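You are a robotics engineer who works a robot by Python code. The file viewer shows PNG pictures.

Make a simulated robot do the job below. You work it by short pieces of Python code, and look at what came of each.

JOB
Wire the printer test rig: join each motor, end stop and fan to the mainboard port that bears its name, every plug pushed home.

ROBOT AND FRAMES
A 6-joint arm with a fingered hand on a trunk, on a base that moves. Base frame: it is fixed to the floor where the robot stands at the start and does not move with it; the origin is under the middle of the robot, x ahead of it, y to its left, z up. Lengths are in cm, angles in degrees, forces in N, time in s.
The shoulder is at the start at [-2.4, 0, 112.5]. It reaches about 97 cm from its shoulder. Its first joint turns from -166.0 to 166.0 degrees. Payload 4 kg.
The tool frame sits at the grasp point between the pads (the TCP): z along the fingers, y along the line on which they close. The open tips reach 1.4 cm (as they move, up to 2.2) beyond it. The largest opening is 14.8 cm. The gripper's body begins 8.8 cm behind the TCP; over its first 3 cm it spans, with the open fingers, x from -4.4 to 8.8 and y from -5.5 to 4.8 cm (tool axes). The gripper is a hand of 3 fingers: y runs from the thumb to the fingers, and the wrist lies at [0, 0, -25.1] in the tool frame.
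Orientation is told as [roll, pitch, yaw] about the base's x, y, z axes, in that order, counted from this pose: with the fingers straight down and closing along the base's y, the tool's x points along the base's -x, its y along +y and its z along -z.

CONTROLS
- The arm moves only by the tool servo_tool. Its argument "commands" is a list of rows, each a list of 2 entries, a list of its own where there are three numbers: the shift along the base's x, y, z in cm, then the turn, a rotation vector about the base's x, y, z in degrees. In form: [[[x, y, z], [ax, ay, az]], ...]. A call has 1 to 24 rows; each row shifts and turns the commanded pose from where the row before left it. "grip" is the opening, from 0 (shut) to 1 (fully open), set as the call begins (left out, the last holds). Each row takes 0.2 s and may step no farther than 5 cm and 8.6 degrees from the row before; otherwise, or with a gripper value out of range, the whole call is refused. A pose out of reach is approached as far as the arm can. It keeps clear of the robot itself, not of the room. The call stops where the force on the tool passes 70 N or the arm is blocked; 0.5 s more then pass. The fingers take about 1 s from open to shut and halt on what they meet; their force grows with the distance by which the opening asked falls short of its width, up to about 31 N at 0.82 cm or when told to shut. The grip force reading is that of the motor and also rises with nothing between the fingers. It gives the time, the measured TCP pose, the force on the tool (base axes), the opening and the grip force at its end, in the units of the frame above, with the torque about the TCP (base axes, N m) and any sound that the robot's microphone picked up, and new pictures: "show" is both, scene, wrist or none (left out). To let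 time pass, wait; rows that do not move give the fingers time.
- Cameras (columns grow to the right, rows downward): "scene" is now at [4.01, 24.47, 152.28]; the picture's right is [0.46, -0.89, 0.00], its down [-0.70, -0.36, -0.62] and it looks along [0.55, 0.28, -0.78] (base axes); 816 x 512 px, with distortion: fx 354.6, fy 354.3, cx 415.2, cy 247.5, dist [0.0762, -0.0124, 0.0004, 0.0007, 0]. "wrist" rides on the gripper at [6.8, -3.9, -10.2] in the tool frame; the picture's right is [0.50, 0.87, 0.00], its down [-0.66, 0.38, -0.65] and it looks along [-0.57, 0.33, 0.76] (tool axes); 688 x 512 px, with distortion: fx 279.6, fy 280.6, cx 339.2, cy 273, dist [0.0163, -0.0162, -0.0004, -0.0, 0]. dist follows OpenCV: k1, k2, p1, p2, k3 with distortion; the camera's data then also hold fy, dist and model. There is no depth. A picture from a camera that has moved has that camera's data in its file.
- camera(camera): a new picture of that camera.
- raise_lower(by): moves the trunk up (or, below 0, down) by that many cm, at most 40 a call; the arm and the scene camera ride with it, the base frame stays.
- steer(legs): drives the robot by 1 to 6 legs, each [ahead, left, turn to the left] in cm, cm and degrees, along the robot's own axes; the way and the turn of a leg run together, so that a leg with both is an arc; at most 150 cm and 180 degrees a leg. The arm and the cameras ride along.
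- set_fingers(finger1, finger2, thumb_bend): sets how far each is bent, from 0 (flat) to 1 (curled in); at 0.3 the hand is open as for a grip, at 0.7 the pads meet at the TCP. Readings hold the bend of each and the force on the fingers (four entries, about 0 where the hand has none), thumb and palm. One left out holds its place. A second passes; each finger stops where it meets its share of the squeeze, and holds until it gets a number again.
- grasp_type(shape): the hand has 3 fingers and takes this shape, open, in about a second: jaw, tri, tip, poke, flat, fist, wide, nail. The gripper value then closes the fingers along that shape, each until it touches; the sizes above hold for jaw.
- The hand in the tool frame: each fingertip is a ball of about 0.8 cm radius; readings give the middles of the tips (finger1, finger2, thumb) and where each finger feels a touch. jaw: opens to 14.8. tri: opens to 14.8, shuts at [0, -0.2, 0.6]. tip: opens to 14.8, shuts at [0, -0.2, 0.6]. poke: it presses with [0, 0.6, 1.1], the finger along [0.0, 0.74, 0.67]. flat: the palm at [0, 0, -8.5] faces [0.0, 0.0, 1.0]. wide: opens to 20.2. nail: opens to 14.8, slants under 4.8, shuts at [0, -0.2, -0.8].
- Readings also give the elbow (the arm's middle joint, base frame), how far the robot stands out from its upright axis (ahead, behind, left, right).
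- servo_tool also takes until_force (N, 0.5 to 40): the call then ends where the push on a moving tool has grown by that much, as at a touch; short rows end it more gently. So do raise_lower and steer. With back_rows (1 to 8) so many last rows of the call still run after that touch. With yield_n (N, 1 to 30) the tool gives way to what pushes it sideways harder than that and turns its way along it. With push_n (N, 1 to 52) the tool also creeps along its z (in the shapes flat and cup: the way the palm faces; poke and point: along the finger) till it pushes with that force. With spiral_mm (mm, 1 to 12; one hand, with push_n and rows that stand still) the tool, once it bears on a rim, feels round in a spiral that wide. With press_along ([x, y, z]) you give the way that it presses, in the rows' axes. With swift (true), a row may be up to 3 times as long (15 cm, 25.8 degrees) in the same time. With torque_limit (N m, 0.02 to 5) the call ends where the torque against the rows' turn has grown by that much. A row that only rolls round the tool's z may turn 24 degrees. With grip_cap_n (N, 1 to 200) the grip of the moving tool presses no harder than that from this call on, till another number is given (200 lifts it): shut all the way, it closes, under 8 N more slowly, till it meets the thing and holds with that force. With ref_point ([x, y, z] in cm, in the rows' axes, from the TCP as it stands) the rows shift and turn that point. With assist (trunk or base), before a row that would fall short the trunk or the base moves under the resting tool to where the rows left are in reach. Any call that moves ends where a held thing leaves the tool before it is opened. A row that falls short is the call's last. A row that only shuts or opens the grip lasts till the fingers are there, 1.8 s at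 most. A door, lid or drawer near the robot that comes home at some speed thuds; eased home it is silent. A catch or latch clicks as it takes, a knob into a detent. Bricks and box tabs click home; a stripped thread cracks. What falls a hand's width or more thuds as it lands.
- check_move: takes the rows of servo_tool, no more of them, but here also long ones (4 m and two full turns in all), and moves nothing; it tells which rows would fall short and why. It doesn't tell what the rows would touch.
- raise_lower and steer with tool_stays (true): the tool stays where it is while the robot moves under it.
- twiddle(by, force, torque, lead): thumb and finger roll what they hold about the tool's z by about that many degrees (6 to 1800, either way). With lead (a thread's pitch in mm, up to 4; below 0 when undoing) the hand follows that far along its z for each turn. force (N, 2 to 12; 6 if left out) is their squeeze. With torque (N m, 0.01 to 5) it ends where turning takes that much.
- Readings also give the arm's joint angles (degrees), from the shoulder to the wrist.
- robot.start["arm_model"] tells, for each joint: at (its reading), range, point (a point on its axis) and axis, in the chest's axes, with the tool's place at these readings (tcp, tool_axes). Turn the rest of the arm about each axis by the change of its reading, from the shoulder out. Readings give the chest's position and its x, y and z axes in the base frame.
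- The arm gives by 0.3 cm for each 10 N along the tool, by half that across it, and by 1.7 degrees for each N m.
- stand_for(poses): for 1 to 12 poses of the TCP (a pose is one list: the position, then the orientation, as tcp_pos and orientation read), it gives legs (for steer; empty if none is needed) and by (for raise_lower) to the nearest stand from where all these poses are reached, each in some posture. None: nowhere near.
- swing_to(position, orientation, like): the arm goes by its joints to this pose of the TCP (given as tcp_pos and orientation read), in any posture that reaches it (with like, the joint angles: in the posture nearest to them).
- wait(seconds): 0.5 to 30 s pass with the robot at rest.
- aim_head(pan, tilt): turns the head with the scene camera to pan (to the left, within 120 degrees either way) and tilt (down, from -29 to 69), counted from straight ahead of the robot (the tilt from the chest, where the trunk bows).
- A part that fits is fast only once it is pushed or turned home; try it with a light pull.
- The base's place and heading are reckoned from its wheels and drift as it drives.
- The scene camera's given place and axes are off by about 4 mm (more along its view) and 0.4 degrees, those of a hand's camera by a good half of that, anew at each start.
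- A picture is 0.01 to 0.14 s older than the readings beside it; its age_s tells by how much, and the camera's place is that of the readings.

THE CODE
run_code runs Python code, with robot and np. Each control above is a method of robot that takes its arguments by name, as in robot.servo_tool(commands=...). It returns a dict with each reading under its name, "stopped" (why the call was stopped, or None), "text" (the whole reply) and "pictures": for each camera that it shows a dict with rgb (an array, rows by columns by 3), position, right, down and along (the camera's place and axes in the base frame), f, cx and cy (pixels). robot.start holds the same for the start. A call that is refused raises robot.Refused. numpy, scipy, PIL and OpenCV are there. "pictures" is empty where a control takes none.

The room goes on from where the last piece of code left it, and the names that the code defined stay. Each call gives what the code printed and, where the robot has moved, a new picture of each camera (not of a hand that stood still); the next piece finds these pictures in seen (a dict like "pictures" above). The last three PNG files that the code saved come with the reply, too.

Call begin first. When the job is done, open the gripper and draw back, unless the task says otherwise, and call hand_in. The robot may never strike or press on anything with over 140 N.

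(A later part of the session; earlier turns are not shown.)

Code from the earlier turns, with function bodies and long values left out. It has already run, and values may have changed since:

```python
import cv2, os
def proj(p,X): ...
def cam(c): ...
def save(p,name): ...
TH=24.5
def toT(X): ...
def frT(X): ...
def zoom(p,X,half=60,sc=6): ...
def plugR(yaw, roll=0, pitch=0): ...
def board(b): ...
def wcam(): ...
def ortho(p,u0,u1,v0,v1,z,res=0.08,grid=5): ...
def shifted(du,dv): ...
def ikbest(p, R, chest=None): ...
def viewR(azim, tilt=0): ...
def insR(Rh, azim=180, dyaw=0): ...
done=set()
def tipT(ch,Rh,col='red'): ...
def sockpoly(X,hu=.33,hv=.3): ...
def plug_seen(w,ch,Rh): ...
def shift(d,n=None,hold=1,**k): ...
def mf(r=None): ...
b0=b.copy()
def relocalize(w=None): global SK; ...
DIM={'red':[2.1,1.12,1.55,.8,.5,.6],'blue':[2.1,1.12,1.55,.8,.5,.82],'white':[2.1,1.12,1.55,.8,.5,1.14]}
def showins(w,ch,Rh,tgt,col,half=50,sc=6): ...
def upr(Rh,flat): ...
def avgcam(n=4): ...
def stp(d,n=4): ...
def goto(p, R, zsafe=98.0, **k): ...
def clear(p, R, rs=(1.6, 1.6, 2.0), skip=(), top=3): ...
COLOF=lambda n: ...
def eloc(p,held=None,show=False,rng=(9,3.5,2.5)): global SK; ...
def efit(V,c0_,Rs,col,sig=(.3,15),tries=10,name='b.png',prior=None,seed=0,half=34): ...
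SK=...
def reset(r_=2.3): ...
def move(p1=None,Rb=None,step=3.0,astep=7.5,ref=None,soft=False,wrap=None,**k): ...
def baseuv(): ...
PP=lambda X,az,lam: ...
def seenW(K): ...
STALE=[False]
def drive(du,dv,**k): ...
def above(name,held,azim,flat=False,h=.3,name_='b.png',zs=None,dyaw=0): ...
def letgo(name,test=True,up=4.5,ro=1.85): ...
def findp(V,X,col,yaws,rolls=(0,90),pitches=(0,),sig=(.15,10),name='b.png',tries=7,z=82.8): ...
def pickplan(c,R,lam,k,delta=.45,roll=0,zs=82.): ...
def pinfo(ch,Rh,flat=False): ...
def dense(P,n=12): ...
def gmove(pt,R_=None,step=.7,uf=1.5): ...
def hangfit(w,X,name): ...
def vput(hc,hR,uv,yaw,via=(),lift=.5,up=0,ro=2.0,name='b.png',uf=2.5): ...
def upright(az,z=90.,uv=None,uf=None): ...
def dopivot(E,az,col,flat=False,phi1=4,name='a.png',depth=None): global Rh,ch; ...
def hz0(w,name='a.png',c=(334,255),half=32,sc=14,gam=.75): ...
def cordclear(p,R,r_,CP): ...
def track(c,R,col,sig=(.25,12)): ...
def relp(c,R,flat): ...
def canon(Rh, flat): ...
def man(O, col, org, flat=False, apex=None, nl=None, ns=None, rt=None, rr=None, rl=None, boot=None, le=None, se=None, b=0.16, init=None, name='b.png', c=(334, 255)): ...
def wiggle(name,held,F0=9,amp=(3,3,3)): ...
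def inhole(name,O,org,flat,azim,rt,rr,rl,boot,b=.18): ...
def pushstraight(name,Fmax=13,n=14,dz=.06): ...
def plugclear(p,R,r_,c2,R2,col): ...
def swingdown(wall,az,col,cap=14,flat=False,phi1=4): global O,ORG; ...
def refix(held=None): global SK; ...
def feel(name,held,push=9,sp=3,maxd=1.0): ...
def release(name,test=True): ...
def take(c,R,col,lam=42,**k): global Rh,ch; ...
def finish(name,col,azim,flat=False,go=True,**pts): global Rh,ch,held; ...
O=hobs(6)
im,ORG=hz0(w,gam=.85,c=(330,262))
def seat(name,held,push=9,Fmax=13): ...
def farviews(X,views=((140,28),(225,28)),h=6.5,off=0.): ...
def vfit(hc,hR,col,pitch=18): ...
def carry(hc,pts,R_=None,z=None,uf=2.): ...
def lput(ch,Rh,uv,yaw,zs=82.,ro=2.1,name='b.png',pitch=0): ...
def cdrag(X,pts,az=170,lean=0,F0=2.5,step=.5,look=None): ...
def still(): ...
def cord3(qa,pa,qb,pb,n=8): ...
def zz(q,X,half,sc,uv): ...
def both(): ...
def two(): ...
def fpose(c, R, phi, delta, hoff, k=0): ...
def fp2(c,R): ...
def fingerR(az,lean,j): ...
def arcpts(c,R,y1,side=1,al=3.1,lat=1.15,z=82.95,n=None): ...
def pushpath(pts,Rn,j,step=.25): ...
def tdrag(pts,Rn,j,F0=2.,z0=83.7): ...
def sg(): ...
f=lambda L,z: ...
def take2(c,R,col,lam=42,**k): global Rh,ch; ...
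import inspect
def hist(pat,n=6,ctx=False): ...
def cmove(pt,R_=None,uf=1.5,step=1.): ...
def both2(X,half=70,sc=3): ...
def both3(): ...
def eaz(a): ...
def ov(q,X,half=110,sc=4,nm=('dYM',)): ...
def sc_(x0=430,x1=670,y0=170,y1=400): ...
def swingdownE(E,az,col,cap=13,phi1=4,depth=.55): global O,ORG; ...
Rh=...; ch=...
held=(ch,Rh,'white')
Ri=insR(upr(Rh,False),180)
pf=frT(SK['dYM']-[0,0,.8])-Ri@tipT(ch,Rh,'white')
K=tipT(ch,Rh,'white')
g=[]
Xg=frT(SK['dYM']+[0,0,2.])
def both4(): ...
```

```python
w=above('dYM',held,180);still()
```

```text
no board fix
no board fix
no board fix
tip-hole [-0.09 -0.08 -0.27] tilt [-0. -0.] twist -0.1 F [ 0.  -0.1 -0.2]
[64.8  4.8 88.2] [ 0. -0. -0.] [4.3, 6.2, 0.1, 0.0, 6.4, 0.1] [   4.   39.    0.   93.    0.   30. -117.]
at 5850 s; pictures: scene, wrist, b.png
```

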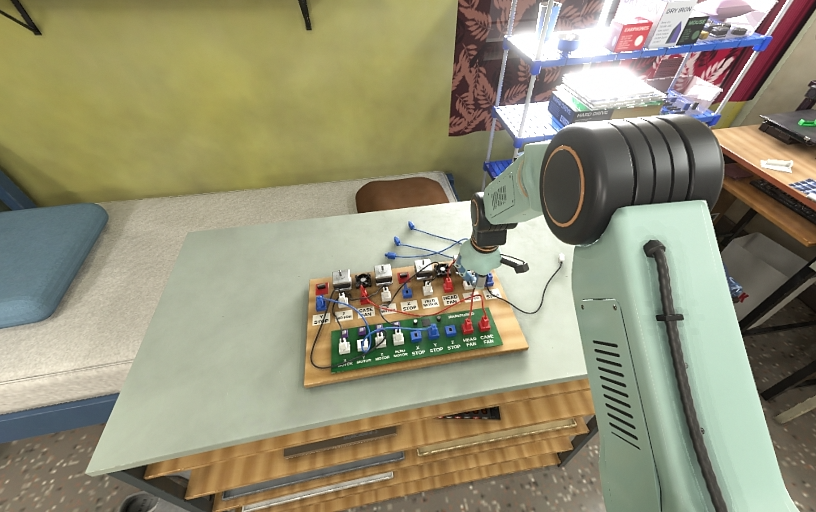

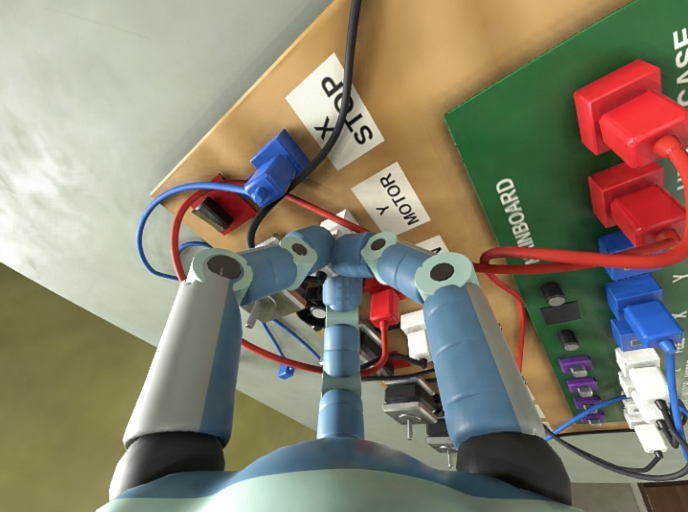

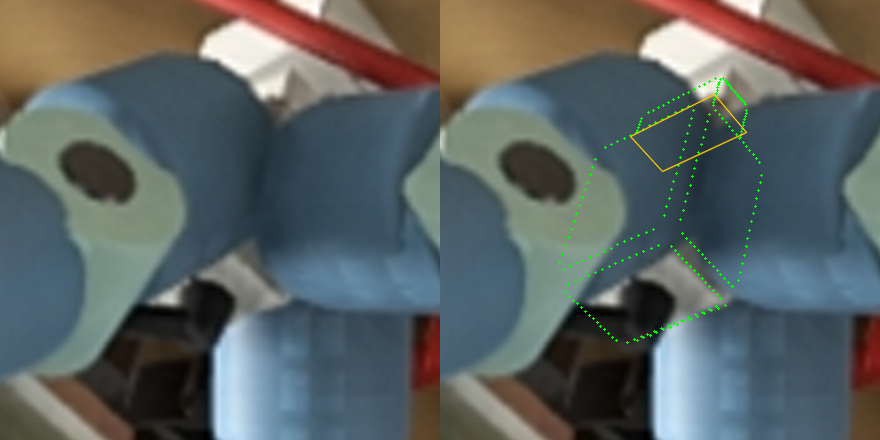

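```python
print(SK['dYM'].round(2),b0,STALE)
shift([0,0,2.4],n=5,hold=2);gmove([65.75,5.55,87.6],Ri,step=.4)
w=avgcam(3);Xg=frT([65.74,5.53,85.09]);im,(x0,y0,s_)=zoom(w,Xg,32,12)
for P in proj(w,sockpoly(Xg,.62,.3)): cv2.circle(im,tuple(np.round((P-[x0-.5,y0-.5])*12-.5).astype(int).tolist()),3,(0,255,0),-1)
save(im,'a.png');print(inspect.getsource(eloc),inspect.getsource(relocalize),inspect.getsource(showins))
```

```text
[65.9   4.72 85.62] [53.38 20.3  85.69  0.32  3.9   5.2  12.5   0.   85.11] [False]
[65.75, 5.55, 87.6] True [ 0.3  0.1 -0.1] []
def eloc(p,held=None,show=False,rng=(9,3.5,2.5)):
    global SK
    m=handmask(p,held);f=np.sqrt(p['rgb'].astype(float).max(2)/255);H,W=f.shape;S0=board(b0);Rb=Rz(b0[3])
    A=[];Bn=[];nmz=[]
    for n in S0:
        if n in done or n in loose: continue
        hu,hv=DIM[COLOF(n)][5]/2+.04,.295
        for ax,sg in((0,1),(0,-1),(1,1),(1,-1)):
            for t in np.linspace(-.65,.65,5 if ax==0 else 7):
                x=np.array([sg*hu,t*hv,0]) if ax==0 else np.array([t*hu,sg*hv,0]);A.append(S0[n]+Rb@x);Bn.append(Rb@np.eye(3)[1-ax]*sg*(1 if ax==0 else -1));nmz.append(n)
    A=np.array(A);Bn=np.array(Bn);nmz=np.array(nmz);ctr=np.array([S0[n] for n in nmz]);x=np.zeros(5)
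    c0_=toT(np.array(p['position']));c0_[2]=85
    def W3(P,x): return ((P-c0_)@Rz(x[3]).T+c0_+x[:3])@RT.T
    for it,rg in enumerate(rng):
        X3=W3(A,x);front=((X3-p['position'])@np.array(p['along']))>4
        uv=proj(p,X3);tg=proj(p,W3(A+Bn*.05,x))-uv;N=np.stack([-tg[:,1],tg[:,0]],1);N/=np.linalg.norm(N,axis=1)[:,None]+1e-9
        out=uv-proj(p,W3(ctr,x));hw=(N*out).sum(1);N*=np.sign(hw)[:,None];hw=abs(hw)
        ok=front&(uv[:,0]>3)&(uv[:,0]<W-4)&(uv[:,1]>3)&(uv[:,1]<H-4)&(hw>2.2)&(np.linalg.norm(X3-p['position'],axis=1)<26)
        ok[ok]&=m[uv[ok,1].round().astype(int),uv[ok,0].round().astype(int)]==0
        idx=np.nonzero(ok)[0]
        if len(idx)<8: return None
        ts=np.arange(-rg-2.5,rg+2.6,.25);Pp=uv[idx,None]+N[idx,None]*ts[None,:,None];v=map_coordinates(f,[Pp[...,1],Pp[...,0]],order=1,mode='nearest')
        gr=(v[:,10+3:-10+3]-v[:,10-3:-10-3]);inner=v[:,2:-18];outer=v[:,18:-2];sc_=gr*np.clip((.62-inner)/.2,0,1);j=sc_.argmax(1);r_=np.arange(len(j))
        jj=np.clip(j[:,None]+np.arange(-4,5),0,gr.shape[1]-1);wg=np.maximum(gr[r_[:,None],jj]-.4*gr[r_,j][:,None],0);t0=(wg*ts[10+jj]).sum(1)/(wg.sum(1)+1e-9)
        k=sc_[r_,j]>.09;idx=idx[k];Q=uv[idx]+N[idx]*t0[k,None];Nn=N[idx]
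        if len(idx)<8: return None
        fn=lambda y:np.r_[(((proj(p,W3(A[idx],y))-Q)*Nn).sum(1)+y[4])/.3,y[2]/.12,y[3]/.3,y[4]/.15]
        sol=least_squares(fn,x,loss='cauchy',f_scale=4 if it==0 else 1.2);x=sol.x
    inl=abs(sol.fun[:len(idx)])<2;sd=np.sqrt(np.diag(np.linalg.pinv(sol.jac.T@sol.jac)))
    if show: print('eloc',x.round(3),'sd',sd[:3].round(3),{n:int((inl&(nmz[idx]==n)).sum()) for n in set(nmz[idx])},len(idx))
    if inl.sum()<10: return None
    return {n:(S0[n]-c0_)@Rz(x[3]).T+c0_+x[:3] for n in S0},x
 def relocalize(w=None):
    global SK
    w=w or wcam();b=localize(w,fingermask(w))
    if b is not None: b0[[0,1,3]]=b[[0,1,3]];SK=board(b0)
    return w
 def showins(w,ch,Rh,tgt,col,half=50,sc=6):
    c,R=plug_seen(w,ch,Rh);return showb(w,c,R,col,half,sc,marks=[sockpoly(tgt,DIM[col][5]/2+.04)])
at 5854 s; pictures: scene, wrist, a.png
```

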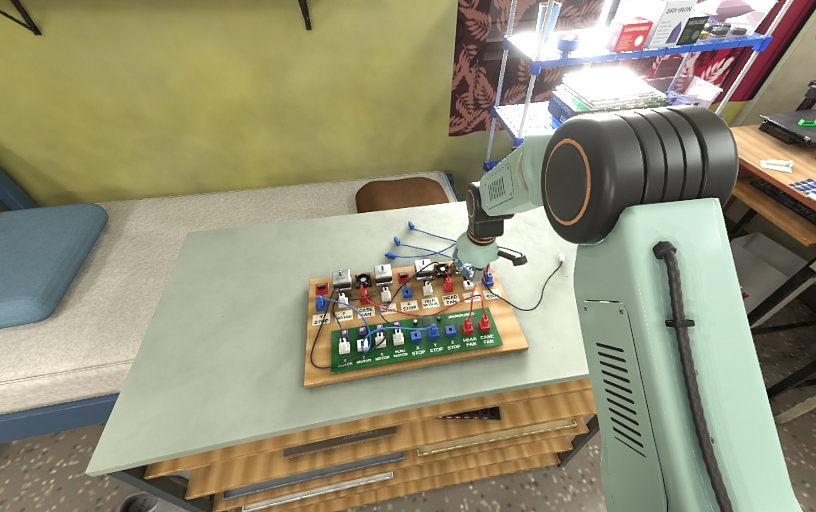

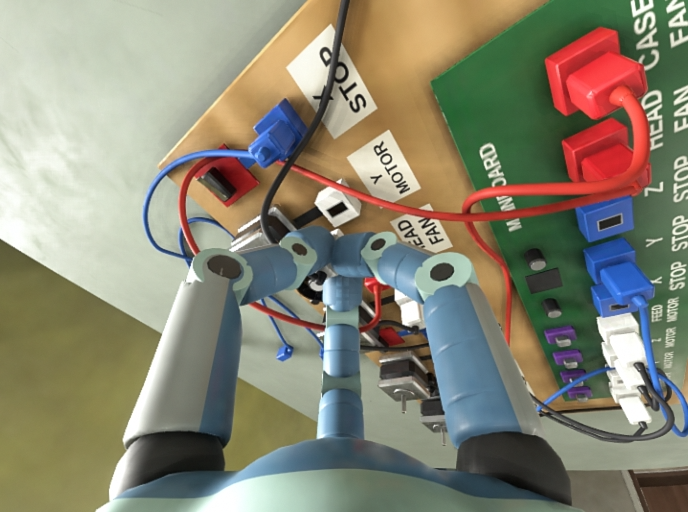

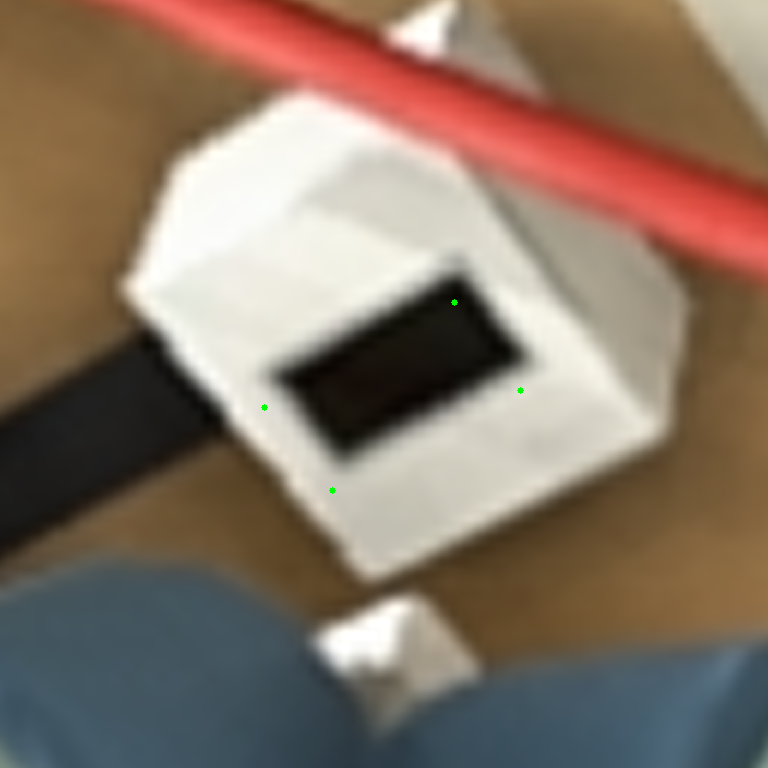

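```python
NOFIX=[True]
if '_refix0' not in globals(): _refix0=refix
def refix(held=None): return wcam() if NOFIX[0] else _refix0(held)
def holefix(name,w,zs=None,show='a.png'):
    # the dark rectangle nearest to where the hole is expected; moves the whole board with it
    global SK
    S0=board(b0);z=zs or SK[name][2];X=SK[name];res=.02;im=ortho(w,X[0]-1.6,X[0]+1.6,X[1]-1.6,X[1]+1.6,z,res=res,grid=0);f=cv2.GaussianBlur(im.max(2).astype(np.float32),(0,0),1.5)
    hu=DIM[COLOF(name)][5]/2+.04;a,b=int(round(hu/res)),int(round(.295/res));T_=np.ones((2*a+21,2*b+21),np.float32);T_[10:-10,10:-10]=0
    M=cv2.matchTemplate(f,T_,cv2.TM_CCOEFF_NORMED);_,sc,_,(x,y)=cv2.minMaxLoc(M);cx,cy=x+b+10,y+a+10;Q=np.array([X[0]+1.6-cy*res,X[1]+1.6-cx*res,z])
    cv2.rectangle(im,(cx-b,cy-a),(cx+b,cy+a),(0,255,0),1);print('hole',name,Q.round(2),'score',round(sc,2),'moved',(Q-X).round(2))
    if sc>.75: d=Q-X;SK={k:v+d for k,v in SK.items()};b0[:2]=SK['pXS'][:2]
    return im
b0[3]=0.;b0[:2]=[53.17,21.08];SK=board(b0);SK={k:v+np.array([65.74,5.53,85.09])-SK['dYM'] for k,v in SK.items()};print({k:SK[k].round(2).tolist() for k in ('dYM','pZS','pXS','pYM')})
g=[holefix('dYM',w)];eloc(w,held,show=True)
Q=toT(seenW(K));shift(frT(SK['dYM']+[0,0,1.6]-Q),n=2,hold=3);w=avgcam(2);g.append(holefix('dYM',w));print(toT(seenW(K))-SK['dYM'])
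save(cv2.resize(np.hstack(g),None,fx=3,fy=3),'a.png')
```

```text
{'dYM': [65.74, 5.53, 85.09], 'pZS': [53.24, 13.33, 85.67], 'pXS': [53.24, 21.13, 85.67], 'pYM': [53.24, 32.83, 85.67]}
hole dYM [65.6   5.41 85.09] score 0.94 moved [-0.14 -0.12  0.  ]
eloc [ 0.05 -0.03 -0.07  0.29 -0.05] sd [0.01 0.01 0.01] {np.str_('dYM'): 24, np.str_('pZS'): 24} 48
hole dYM [65.74  5.45 85.09] score 0.93 moved [0.14 0.04 0.  ]
[-0.05  0.02  1.62]
at 5855 s; pictures: scene, wrist, a.png
```

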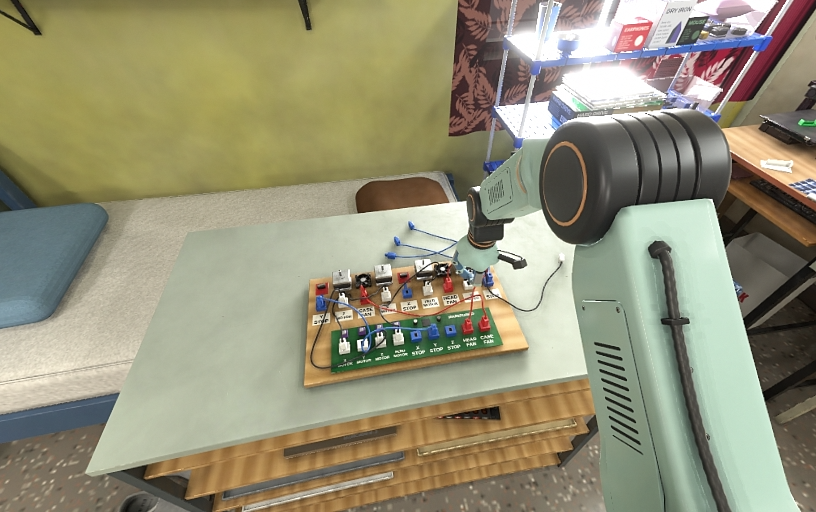

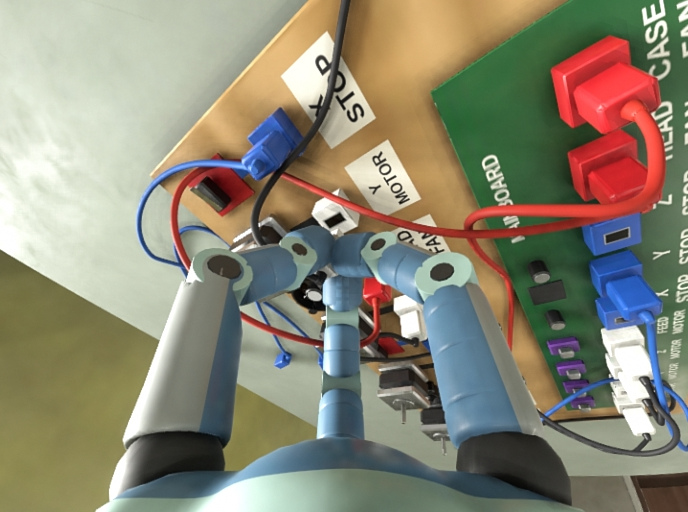

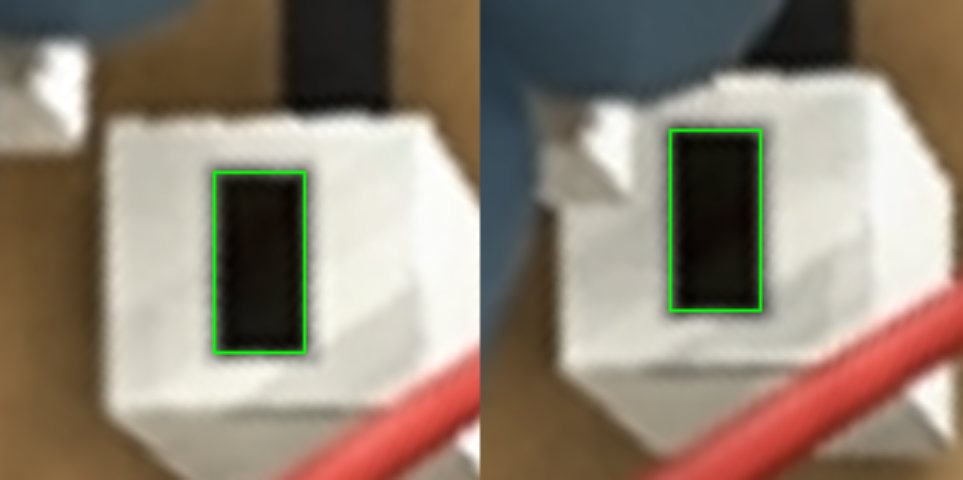

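```python
shift(frT([.05,-.02,-1.3]),n=3,hold=3);w=avgcam(2);print((toT(seenW(K))-SK['dYM']).round(2),mf().round(1))
save(np.hstack([zoom(w,plug_seen(w,ch,Rh)[0],44,6)[0],showins(w,ch,Rh,frT(SK['dYM']),'white',44,6)]),'b.png')
```

```text
[-0.02  0.02  0.34] [-0.   0.1  0.2]
at 5856 s; pictures: scene, wrist, b.png
```

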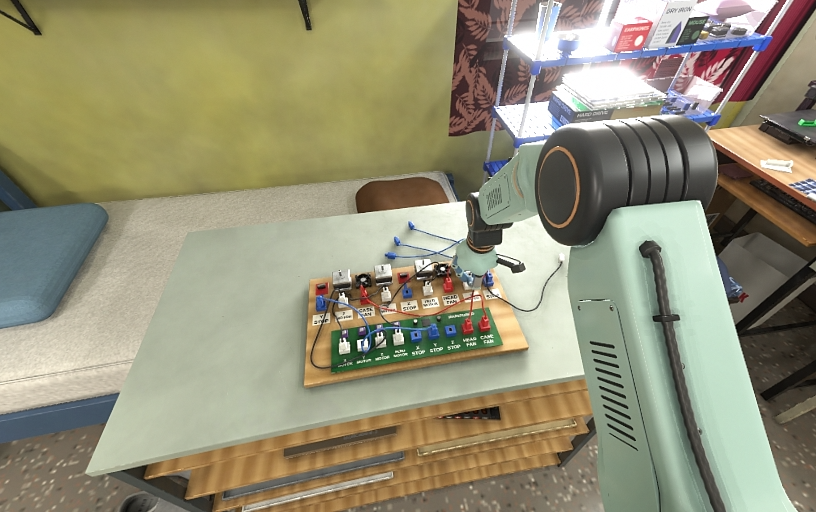

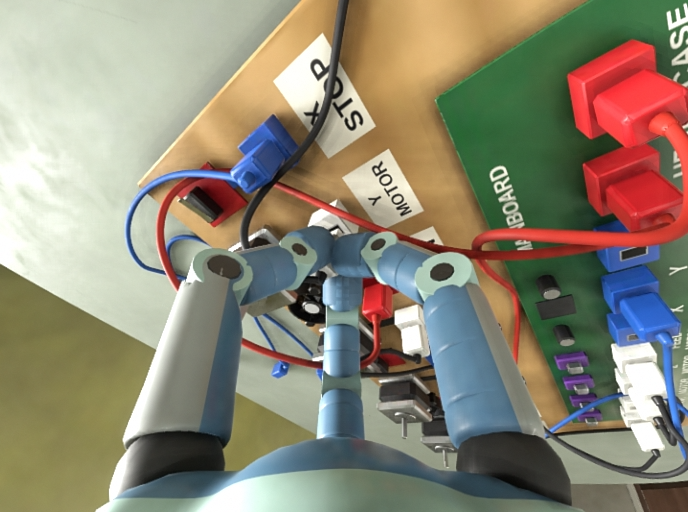

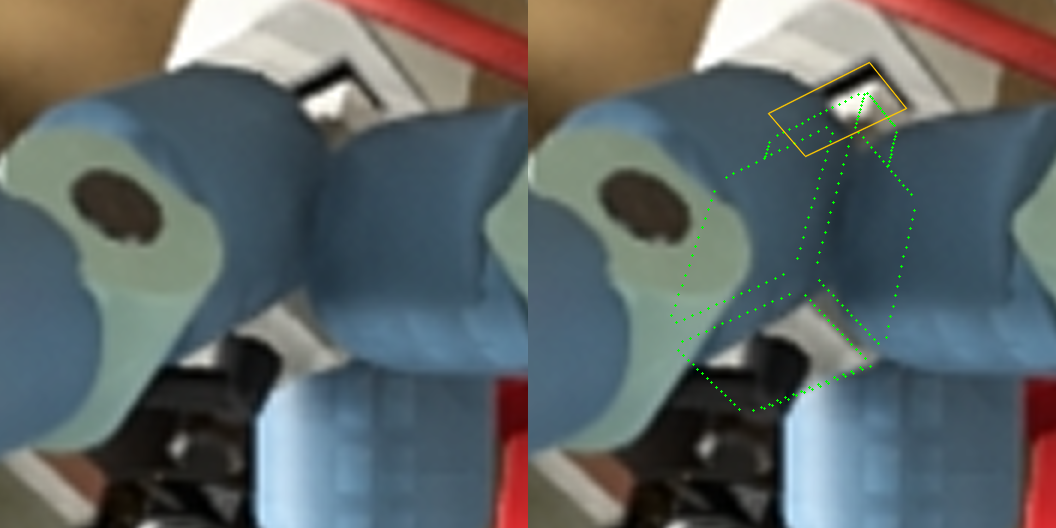

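```python
stp([.04,.04,0],2);sn=seat('dYM',held);print(sn)
```

```text
touch [-0.04  0.02 -0.03] [0.2 0.4 2.5]
['heard: snap', 'stopped in row 4: it sank and bears again, or is held from two sides; the commanded pose is now the measured one']
after [ 0.   -0.02 -0.71] [-0.6 -0.1  2.6]
tips [[0.19, 0.04, 0.26], [0.16, 0.97, 0.54], [-0.5, -0.97, 0.44]] touch [[-0.21, 0.05, 0.35], [-0.09, 0.6, 1.09], [-0.41, -0.57, 0.58]] ff [9.1, 10.1, 11.2] gf 12.4 F [-0.6 -0.1  2.6]
True
at 5875 s; pictures: scene, wrist, a.png
```

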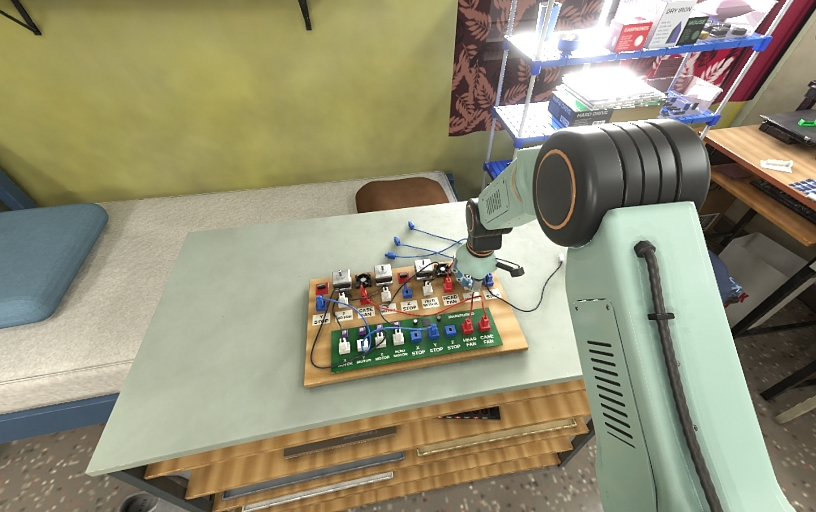

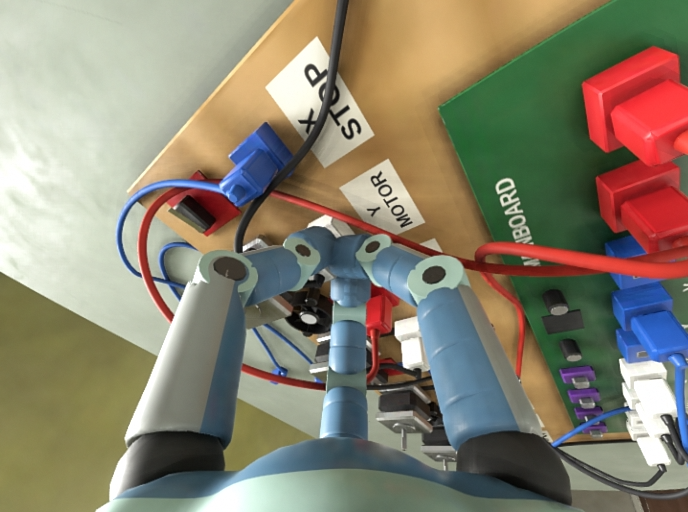

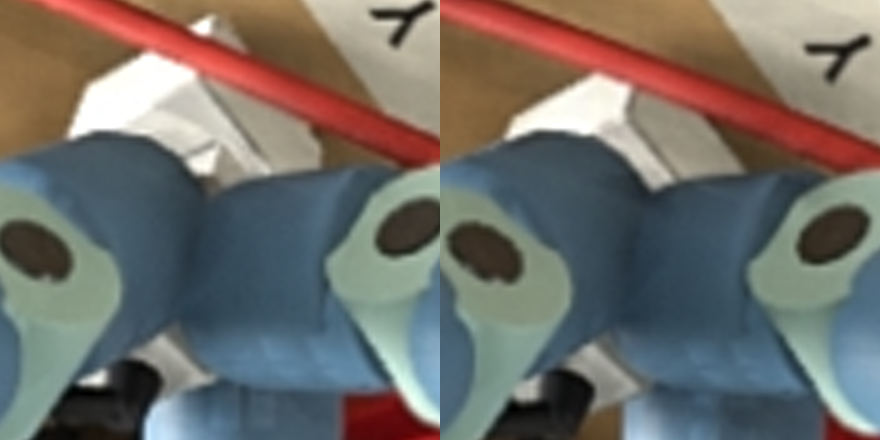

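```python
F=mf();stp(np.clip(np.r_[F[:2]*.04,max(0,F[2]-2)/28],-.2,.3),2);ok=letgo('dYM',ro=1.75);print(ok);shift([0,0,4],n=4,hold=2,until_force=2.);reset(2.8);still();print(sorted(done),len(done))
```

```text
push [-3.   0.5  6.6] []
pull [-1.3 -0.2 -1.7] []
tips [[1.8, 0.09, 0.61], [-0.81, 1.56, 0.63], [-0.87, -1.44, 0.65]] touch [] ff [0.1, 0.1, 0.1] gf 0.1 F [-0.2 -0.1 -0.4]
up None [0.0, 0.0, 0.0, 0.1, 0.1, 0.0]
True
[64.6  5.5 95.8] [0.  0.1 0. ] [0.0, 0.0, 0.1, 0.1, 0.0, 0.1] [   3.   31.    0.   92.   -0.   38. -116.]
['dCF', 'dFM', 'dHF', 'dXM', 'dXS', 'dYM', 'dYS', 'dZM', 'pCF', 'pFM', 'pHF', 'pXM', 'pYS', 'pZM'] 14
at 5893 s; pictures: scene, wrist
```

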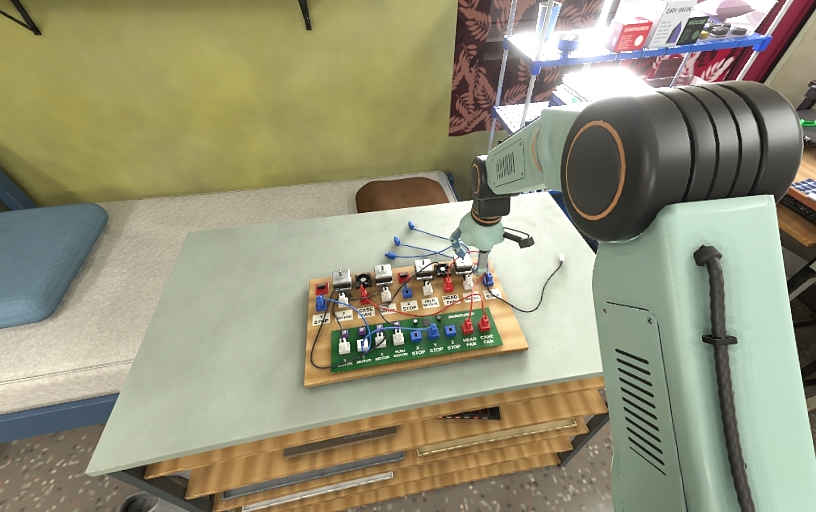

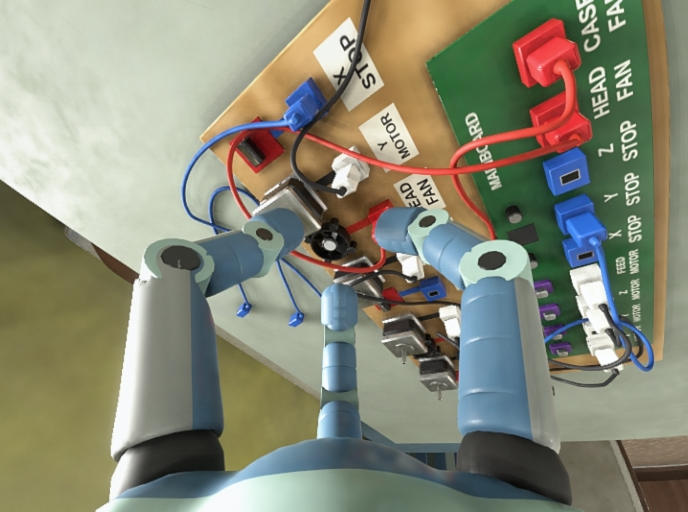

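```python
goto(frT([58,15,99]),viewR(200,10));Xc=frT(SK['pYM']+[0,0,1.5])
move(frT([54,32.8,96]),viewR(180,15),step=3);qa=avgcam(3);g=[holefix('pYM',qa)]
move(frT([53,32,96]),viewR(250,20),step=3);qb=avgcam(3)
move(frT([53,33.5,96]),viewR(120,20),step=3);qc=avgcam(3)
save(np.hstack([zoom(q,Xc,110,3)[0] for q in (qa,qb,qc)]),'a.png');still()
```

```text
hole pYM [53.18 32.79 85.67] score 0.84 moved [-0.06  0.04  0.  ]
[53.  33.8 95.9] [-0.4  0.2  0.4] [0.1, 0.0, 0.0, 0.1, 0.0, 0.1] [-38.  33.   0.  93. -30.  55.  57.]
at 5904 s; pictures: scene, wrist, a.png
```

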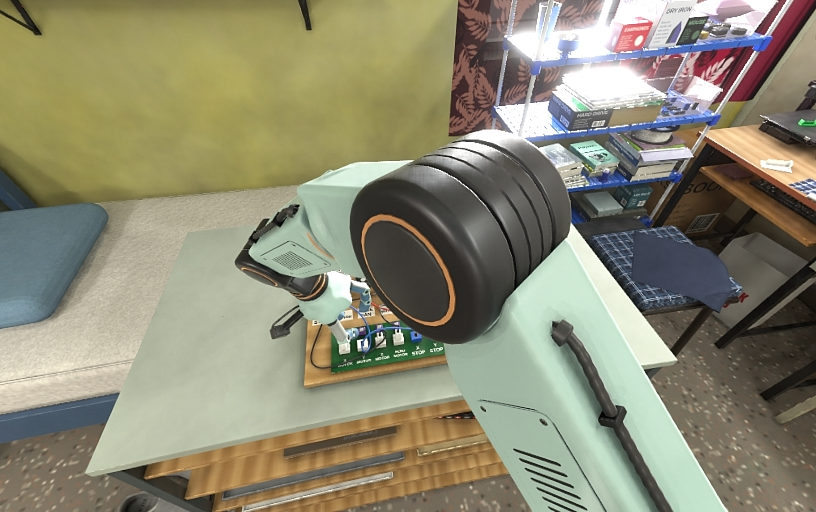

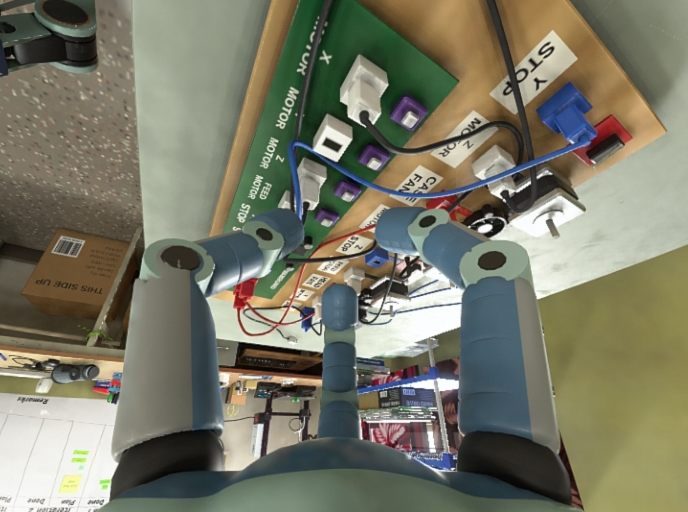

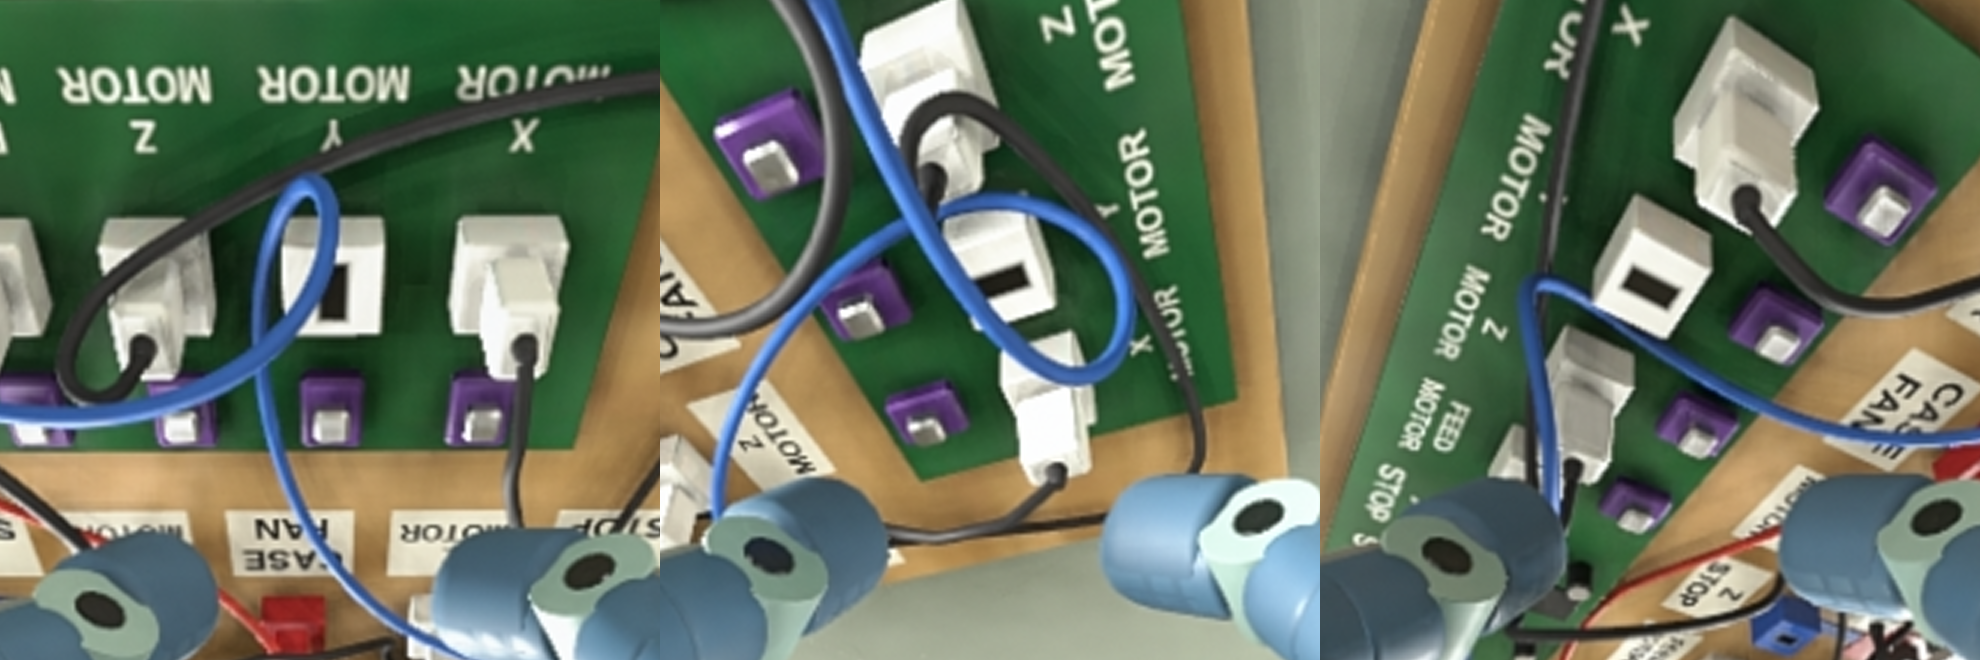

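```python
def Z3(q,pts,off): return [zz(q,Xc,110,3,(p[0]-off,p[1])) for p in pts]
pa=Z3(qa,((430,650),(350,595),(290,505),(263,400),(262,300),(280,215),(310,182),(330,225),(310,300),(260,355),(180,392),(90,412),(0,417)),0)
pb=Z3(qb,((720,510),(735,400),(790,305),(870,240),(940,212),(1010,203),(1085,228),(1125,290),(1110,355),(1070,376),(1010,340),(950,265),(900,180),(850,70),(820,0)),660)
CB=cord3(qa,pa,qb,pb,6);print(CB[::4].round(1))
pa=Z3(qa,((655,80),(500,105),(380,145),(280,182),(170,235),(95,300),(66,370),(95,398),(140,350)),0)
pb=Z3(qb,((1200,430),(1170,330),(1110,230),(1040,150),(980,103),(935,105),(910,150),(915,195),(935,185)),660)
CZ=cord3(qa,pa,qb,pb,6);print(CZ[::5].round(1));print(SK['pYM'].round(1))
```

```text
[[62.6 35.7 87.6  0.7]
 [61.1 34.1 87.8  0.2]
 [60.  32.8 87.3  0.2]
 [58.3 31.7 86.5  0.1]
 [56.9 31.3 85.6  0.1]
 [55.3 31.1 85.1  0. ]
 [53.9 31.2 84.8  0.1]
 [52.6 31.5 84.7  0.1]
 [51.6 31.9 85.1  0. ]
 [50.3 32.3 87.2  0. ]
 [50.4 32.6 88.2  0.1]
 [50.6 32.6 89.   0.1]
 [51.2 32.3 89.6  0. ]
 [51.9 31.7 89.6  0. ]
 [52.2 30.9 89.9  0.1]
 [52.  30.1 91.   0.1]
 [51.9 29.1 91.5  0. ]
 [52.3 28.  91.3  0. ]]
[[49.4 38.9 85.   0.1]
 [49.5 36.3 85.7  0.1]
 [49.5 34.3 87.4  0. ]
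 [49.6 32.7 88.2  0. ]
 [49.7 31.3 89.4  0. ]
 [52.3 29.  85.5  0. ]
 [52.4 28.  87.4  0. ]
 [52.7 27.6 88.9  0. ]
 [52.8 28.  89.7  0.1]
 [53.1 28.5 88.8  0. ]]
[53.2 32.8 85.7]
at 5904 s; pictures: none, as the robot has not moved
```

```python
move(frT([55,25,100]),viewR(170,10),step=3);move(frT([68,-15,100]),viewR(170,15),step=3)
X=frT([72,-22.3,82.8]);V=farviews(X,views=((140,28),(205,28)),h=6.5,off=1.)
Wl=findp(V,X,'white',(-30,),rolls=(0,90))
save(np.hstack([ortho(q,60,80,-32,-10,82.8,res=.04) for q in V]),'a.png')
for lam in (36,42): p_,R_=pickplan(*Wl,lam,0);print(lam,ikbest(p_,R_),clear(p_,R_,(2.15,)*3))
```

```text
efit [(-52, [71.65, -22.43, 82.69], [-25.0, -2.0, 3.0]), (-51, [71.67, -22.43, 82.7], [-24.0, -1.0, 4.0]), (-51, [71.67, -22.43, 82.71], [-24.0, -1.0, 3.0])]
36 (array([25., 52.,  0., 83., 45.,  2., 18.]), True) [(-0.08, 'table', 'f20'), (12.73, 'board', 'th7'), (14.27, 'dXSstop', 'cam')]
42 (array([  24.,   52.,    0.,   88., -188.,    9., -109.]), True) [(-0.11, 'table', 'f20'), (12.57, 'board', 'th7'), (13.59, 'dXSstop', 'cam')]
at 5913 s; pictures: scene, wrist, b.png, a.png
```

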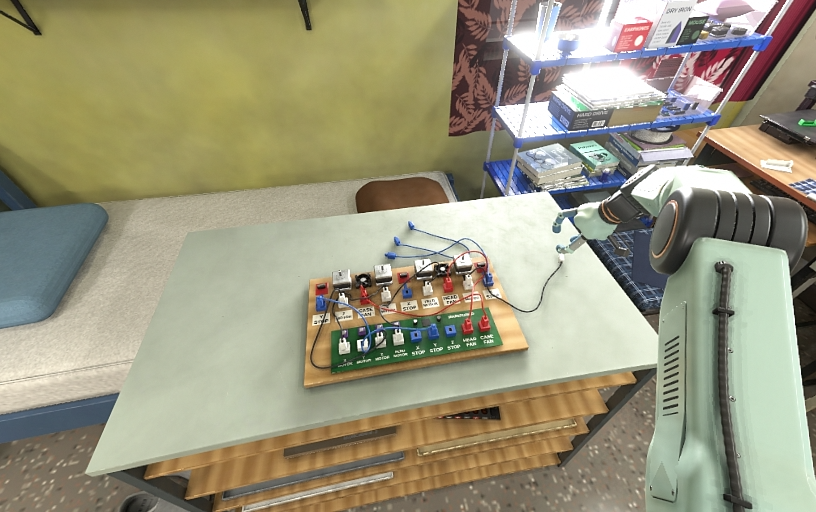

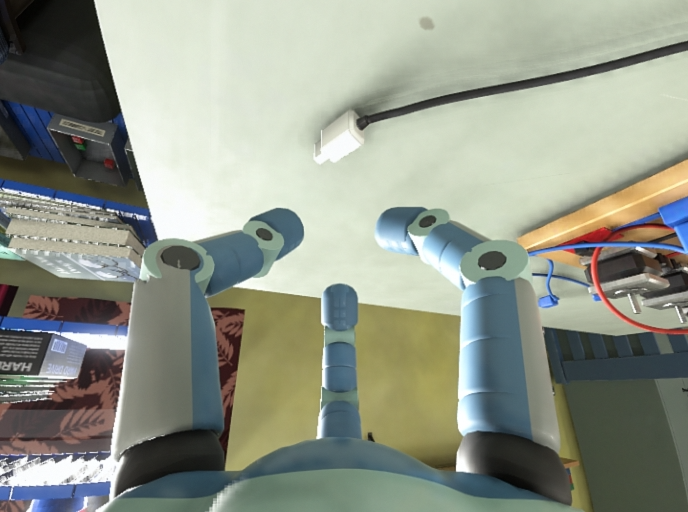

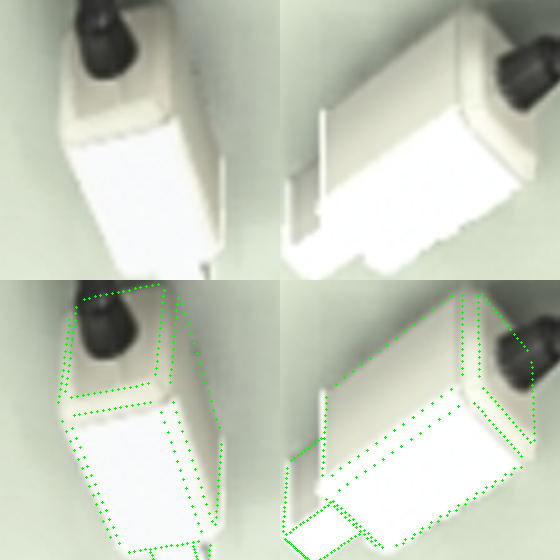

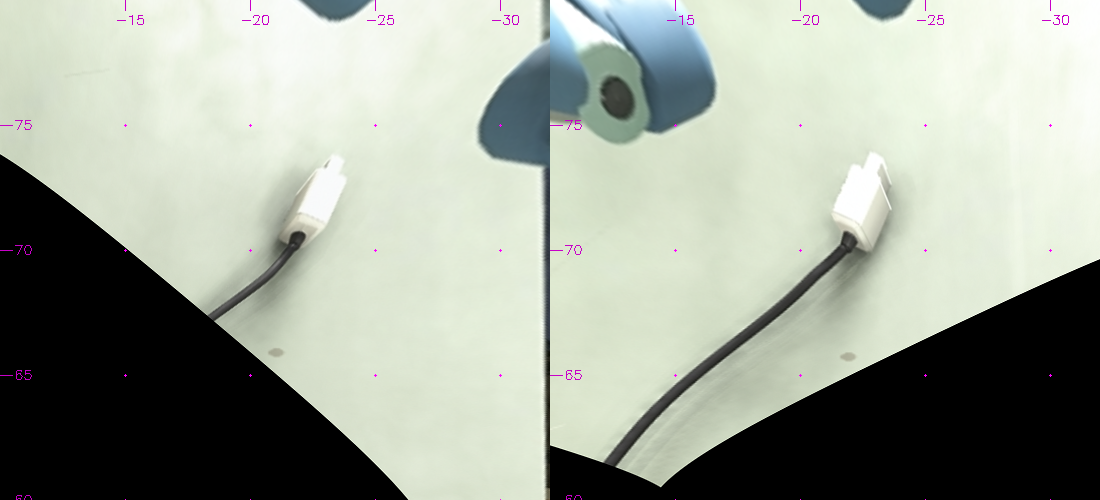

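```python
p_,R_=pickplan(*Wl,40,0); bu,bv=baseuv()
for u,v in ((7,20),(7,26),(3,20),(3,26),(0,22),(3,32)):
    ck=shifted(u-bu,v-bv);print(u,v,ikbest(p_,R_,ck),ikbest(*PP([54,-5,86],270,0),ck)[0],ikbest(*PP([53.2,32.8,87],0,8),ck)[0])
```

```text
7 20 (array([34., 60.,  0., 70., 62., 10., -5.]), True) [ 27.  41.   0.  94.   5.  40. -59.] [ -14.   37.    0.   98.    0.   45. -105.]
7 26 (array([39., 66.,  0., 57., 44., 17., 10.]), True) [ 32.  44.   0.  86.   5.  44. -65.] [  -8.   36.    0.  101.   -0.   44. -112.]
3 20 (array([32., 65.,  0., 57., 32., 13., 26.]), True) [ 25.  45.   0.  84.   4.  45. -57.] [ -13.   41.    0.   89.    0.   50. -106.]
3 26 (array([37., 73.,  0., 41., 27., 23., 30.]), True) [ 30.  49.   0.  77.   5.  49. -62.] [  -7.   40.    0.   92.   -0.   49. -112.]
0 22 (array([32., 73.,  0., 39., 19., 22., 40.]), True) [ 25.  50.   0.  74.   4.  50. -57.] [ -11.   44.    0.   82.   -0.   54. -109.]
3 32 (array([40., 92.,  0.,  1., 17., 43., 39.]), False) [ 35.  54.   0.  67.   5.  54. -67.] [  -1.   39.    0.   93.   -0.   48. -118.]
at 5913 s; pictures: none, as the robot has not moved
```

```python
move(frT([66,-22,101]),viewR(175,15),step=3);drive(-4,17.5);print(baseuv())
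move(frT([53,14,96]),viewR(180,15),step=3);w=avgcam(2);holefix('pZS',w);move(frT([58,0,100]),viewR(170,15),step=3)
move(frT([68,-18,97]),viewR(160,20),step=3)
X=frT([71.7,-22.4,82.8]);V=farviews(X,views=((125,30),(190,30)),h=6.5,off=1.)
Wl=findp(V,X,'white',(-25,),rolls=(0,))
for lam in (36,40): p_,R_=pickplan(*Wl,lam,0);print(lam,ikbest(p_,R_),clear(p_,R_,(2.15,)*3))
```

```text
base [ 3.44 25.27] 24.8 None
[ 3.44 25.27]
hole pZS [53.28 13.13 85.67] score 0.93 moved [ 0.1  -0.16  0.  ]
skip view 125
skip view 190
efit [(0, [71.7, -22.4, 82.8], [-25.0, -0.0, 0.0]), (0, [71.7, -22.4, 82.8], [-25.0, 0.0, 0.0]), (0, [71.7, -22.4, 82.8], [-25.0, 0.0, -0.0])]
Traceback (most recent call last):
  File "code617", line 5, in <module>
    Wl=findp(V,X,'white',(-25,),rolls=(0,))
  File "code329", line 3, in findp
    return efit(V,X,[plugR(TH+y,r_,p_) for y in yaws for r_ in rolls for p_ in pitches],col,sig=sig,tries=tries,name=name,half=28)
  File "code243", line 25, in efit
    if name: save(np.vstack([np.hstack([zoom(q,c,half,5)[0] for q in V]),np.hstack([showb(q,c,R,col,half,5) for q in V])]),name)
                             ~~~~~~~~~^^^^^^^^^^^^^^^^^^^^^^^^^^^^^^^^^^
ValueError: need at least one array to concatenate
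at 5922 s; pictures: scene, wrist
```

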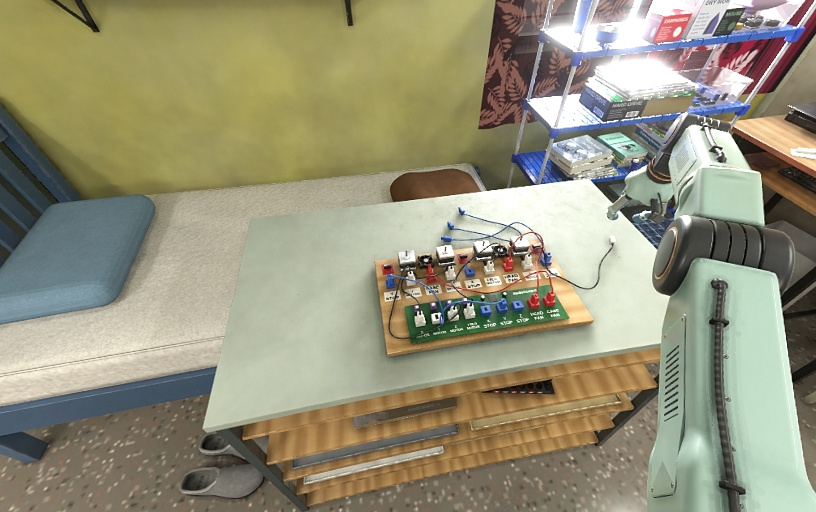

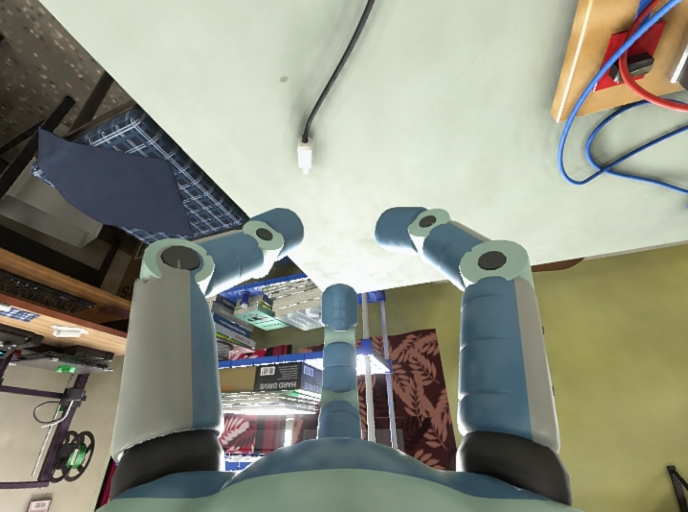

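```python
V=farviews(X,views=((125,38),(178,38)),h=6.5,off=-1.);print(len(V))
Wl=findp(V,X,'white',(-25,),rolls=(0,))
for lam in (36,40): p_,R_=pickplan(*Wl,lam,0);print(lam,ikbest(p_,R_),ikbest(p_+[0,0,4],R_),clear(p_,R_,(2.15,)*3))
```

```text
2
efit [(26, [73.13, -23.24, 82.83], [-27.0, 31.0, -18.0]), (30, [73.05, -23.1, 82.79], [-23.0, 38.0, -16.0]), (36, [73.13, -22.96, 82.57], [-34.0, 32.0, 14.0])]
36 (array([35., 86.,  0., 11., 12., 42., 47.]), True) (array([36., 77.,  0., 22., 13., 39., 46.]), True) [(-0.08, 'table', 'f20'), (13.3, 'board', 'th7'), (14.78, 'dXSstop', 'cam')]
40 (array([36., 77.,  0., 33., 19., 26., 39.]), True) (array([36., 72.,  0., 36., 19., 27., 40.]), True) [(-0.11, 'table', 'f20'), (13.18, 'board', 'th7'), (14.32, 'dXSstop', 'cam')]
at 5926 s; pictures: scene, wrist, b.png
```

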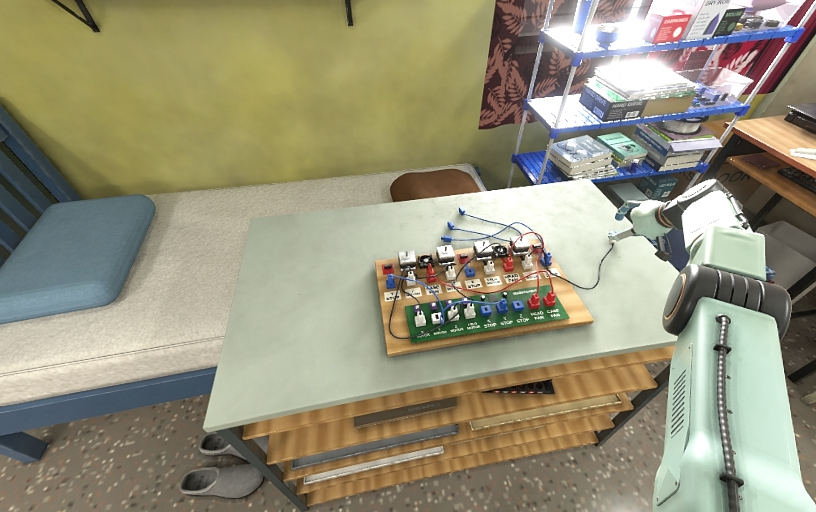

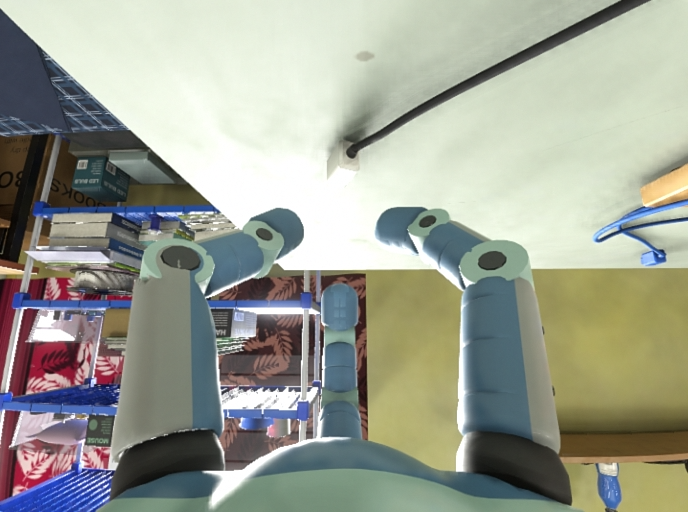

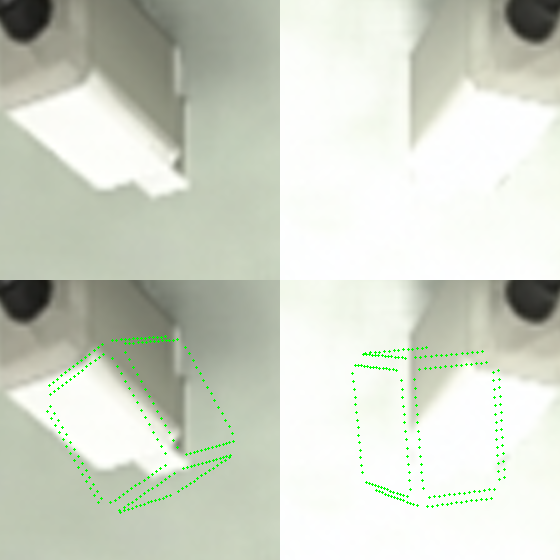

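```python
Wl=efit(V,frT([71.7,-22.5,82.7]),[plugR(TH-25)],'white',sig=(.25,6),tries=8,half=28)
for lam in (38,41): p_,R_=pickplan(*Wl,lam,0);print(lam,ikbest(p_,R_),ikbest(p_+[0,0,4],R_))
```

```text
efit [(-36, [71.89, -22.49, 82.71], [-26.0, 1.0, 1.0]), (-36, [71.89, -22.49, 82.72], [-26.0, 1.0, 1.0]), (-35, [71.89, -22.49, 82.72], [-25.0, 1.0, 1.0])]
38 (array([36., 73.,  0., 38., 22., 26., 35.]), True) (array([36., 69.,  0., 41., 21., 28., 36.]), True)
41 (array([36., 71.,  0., 44., 30., 20., 27.]), True) (array([36., 67.,  0., 47., 28., 22., 29.]), True)
at 5926 s; pictures: b.png
```

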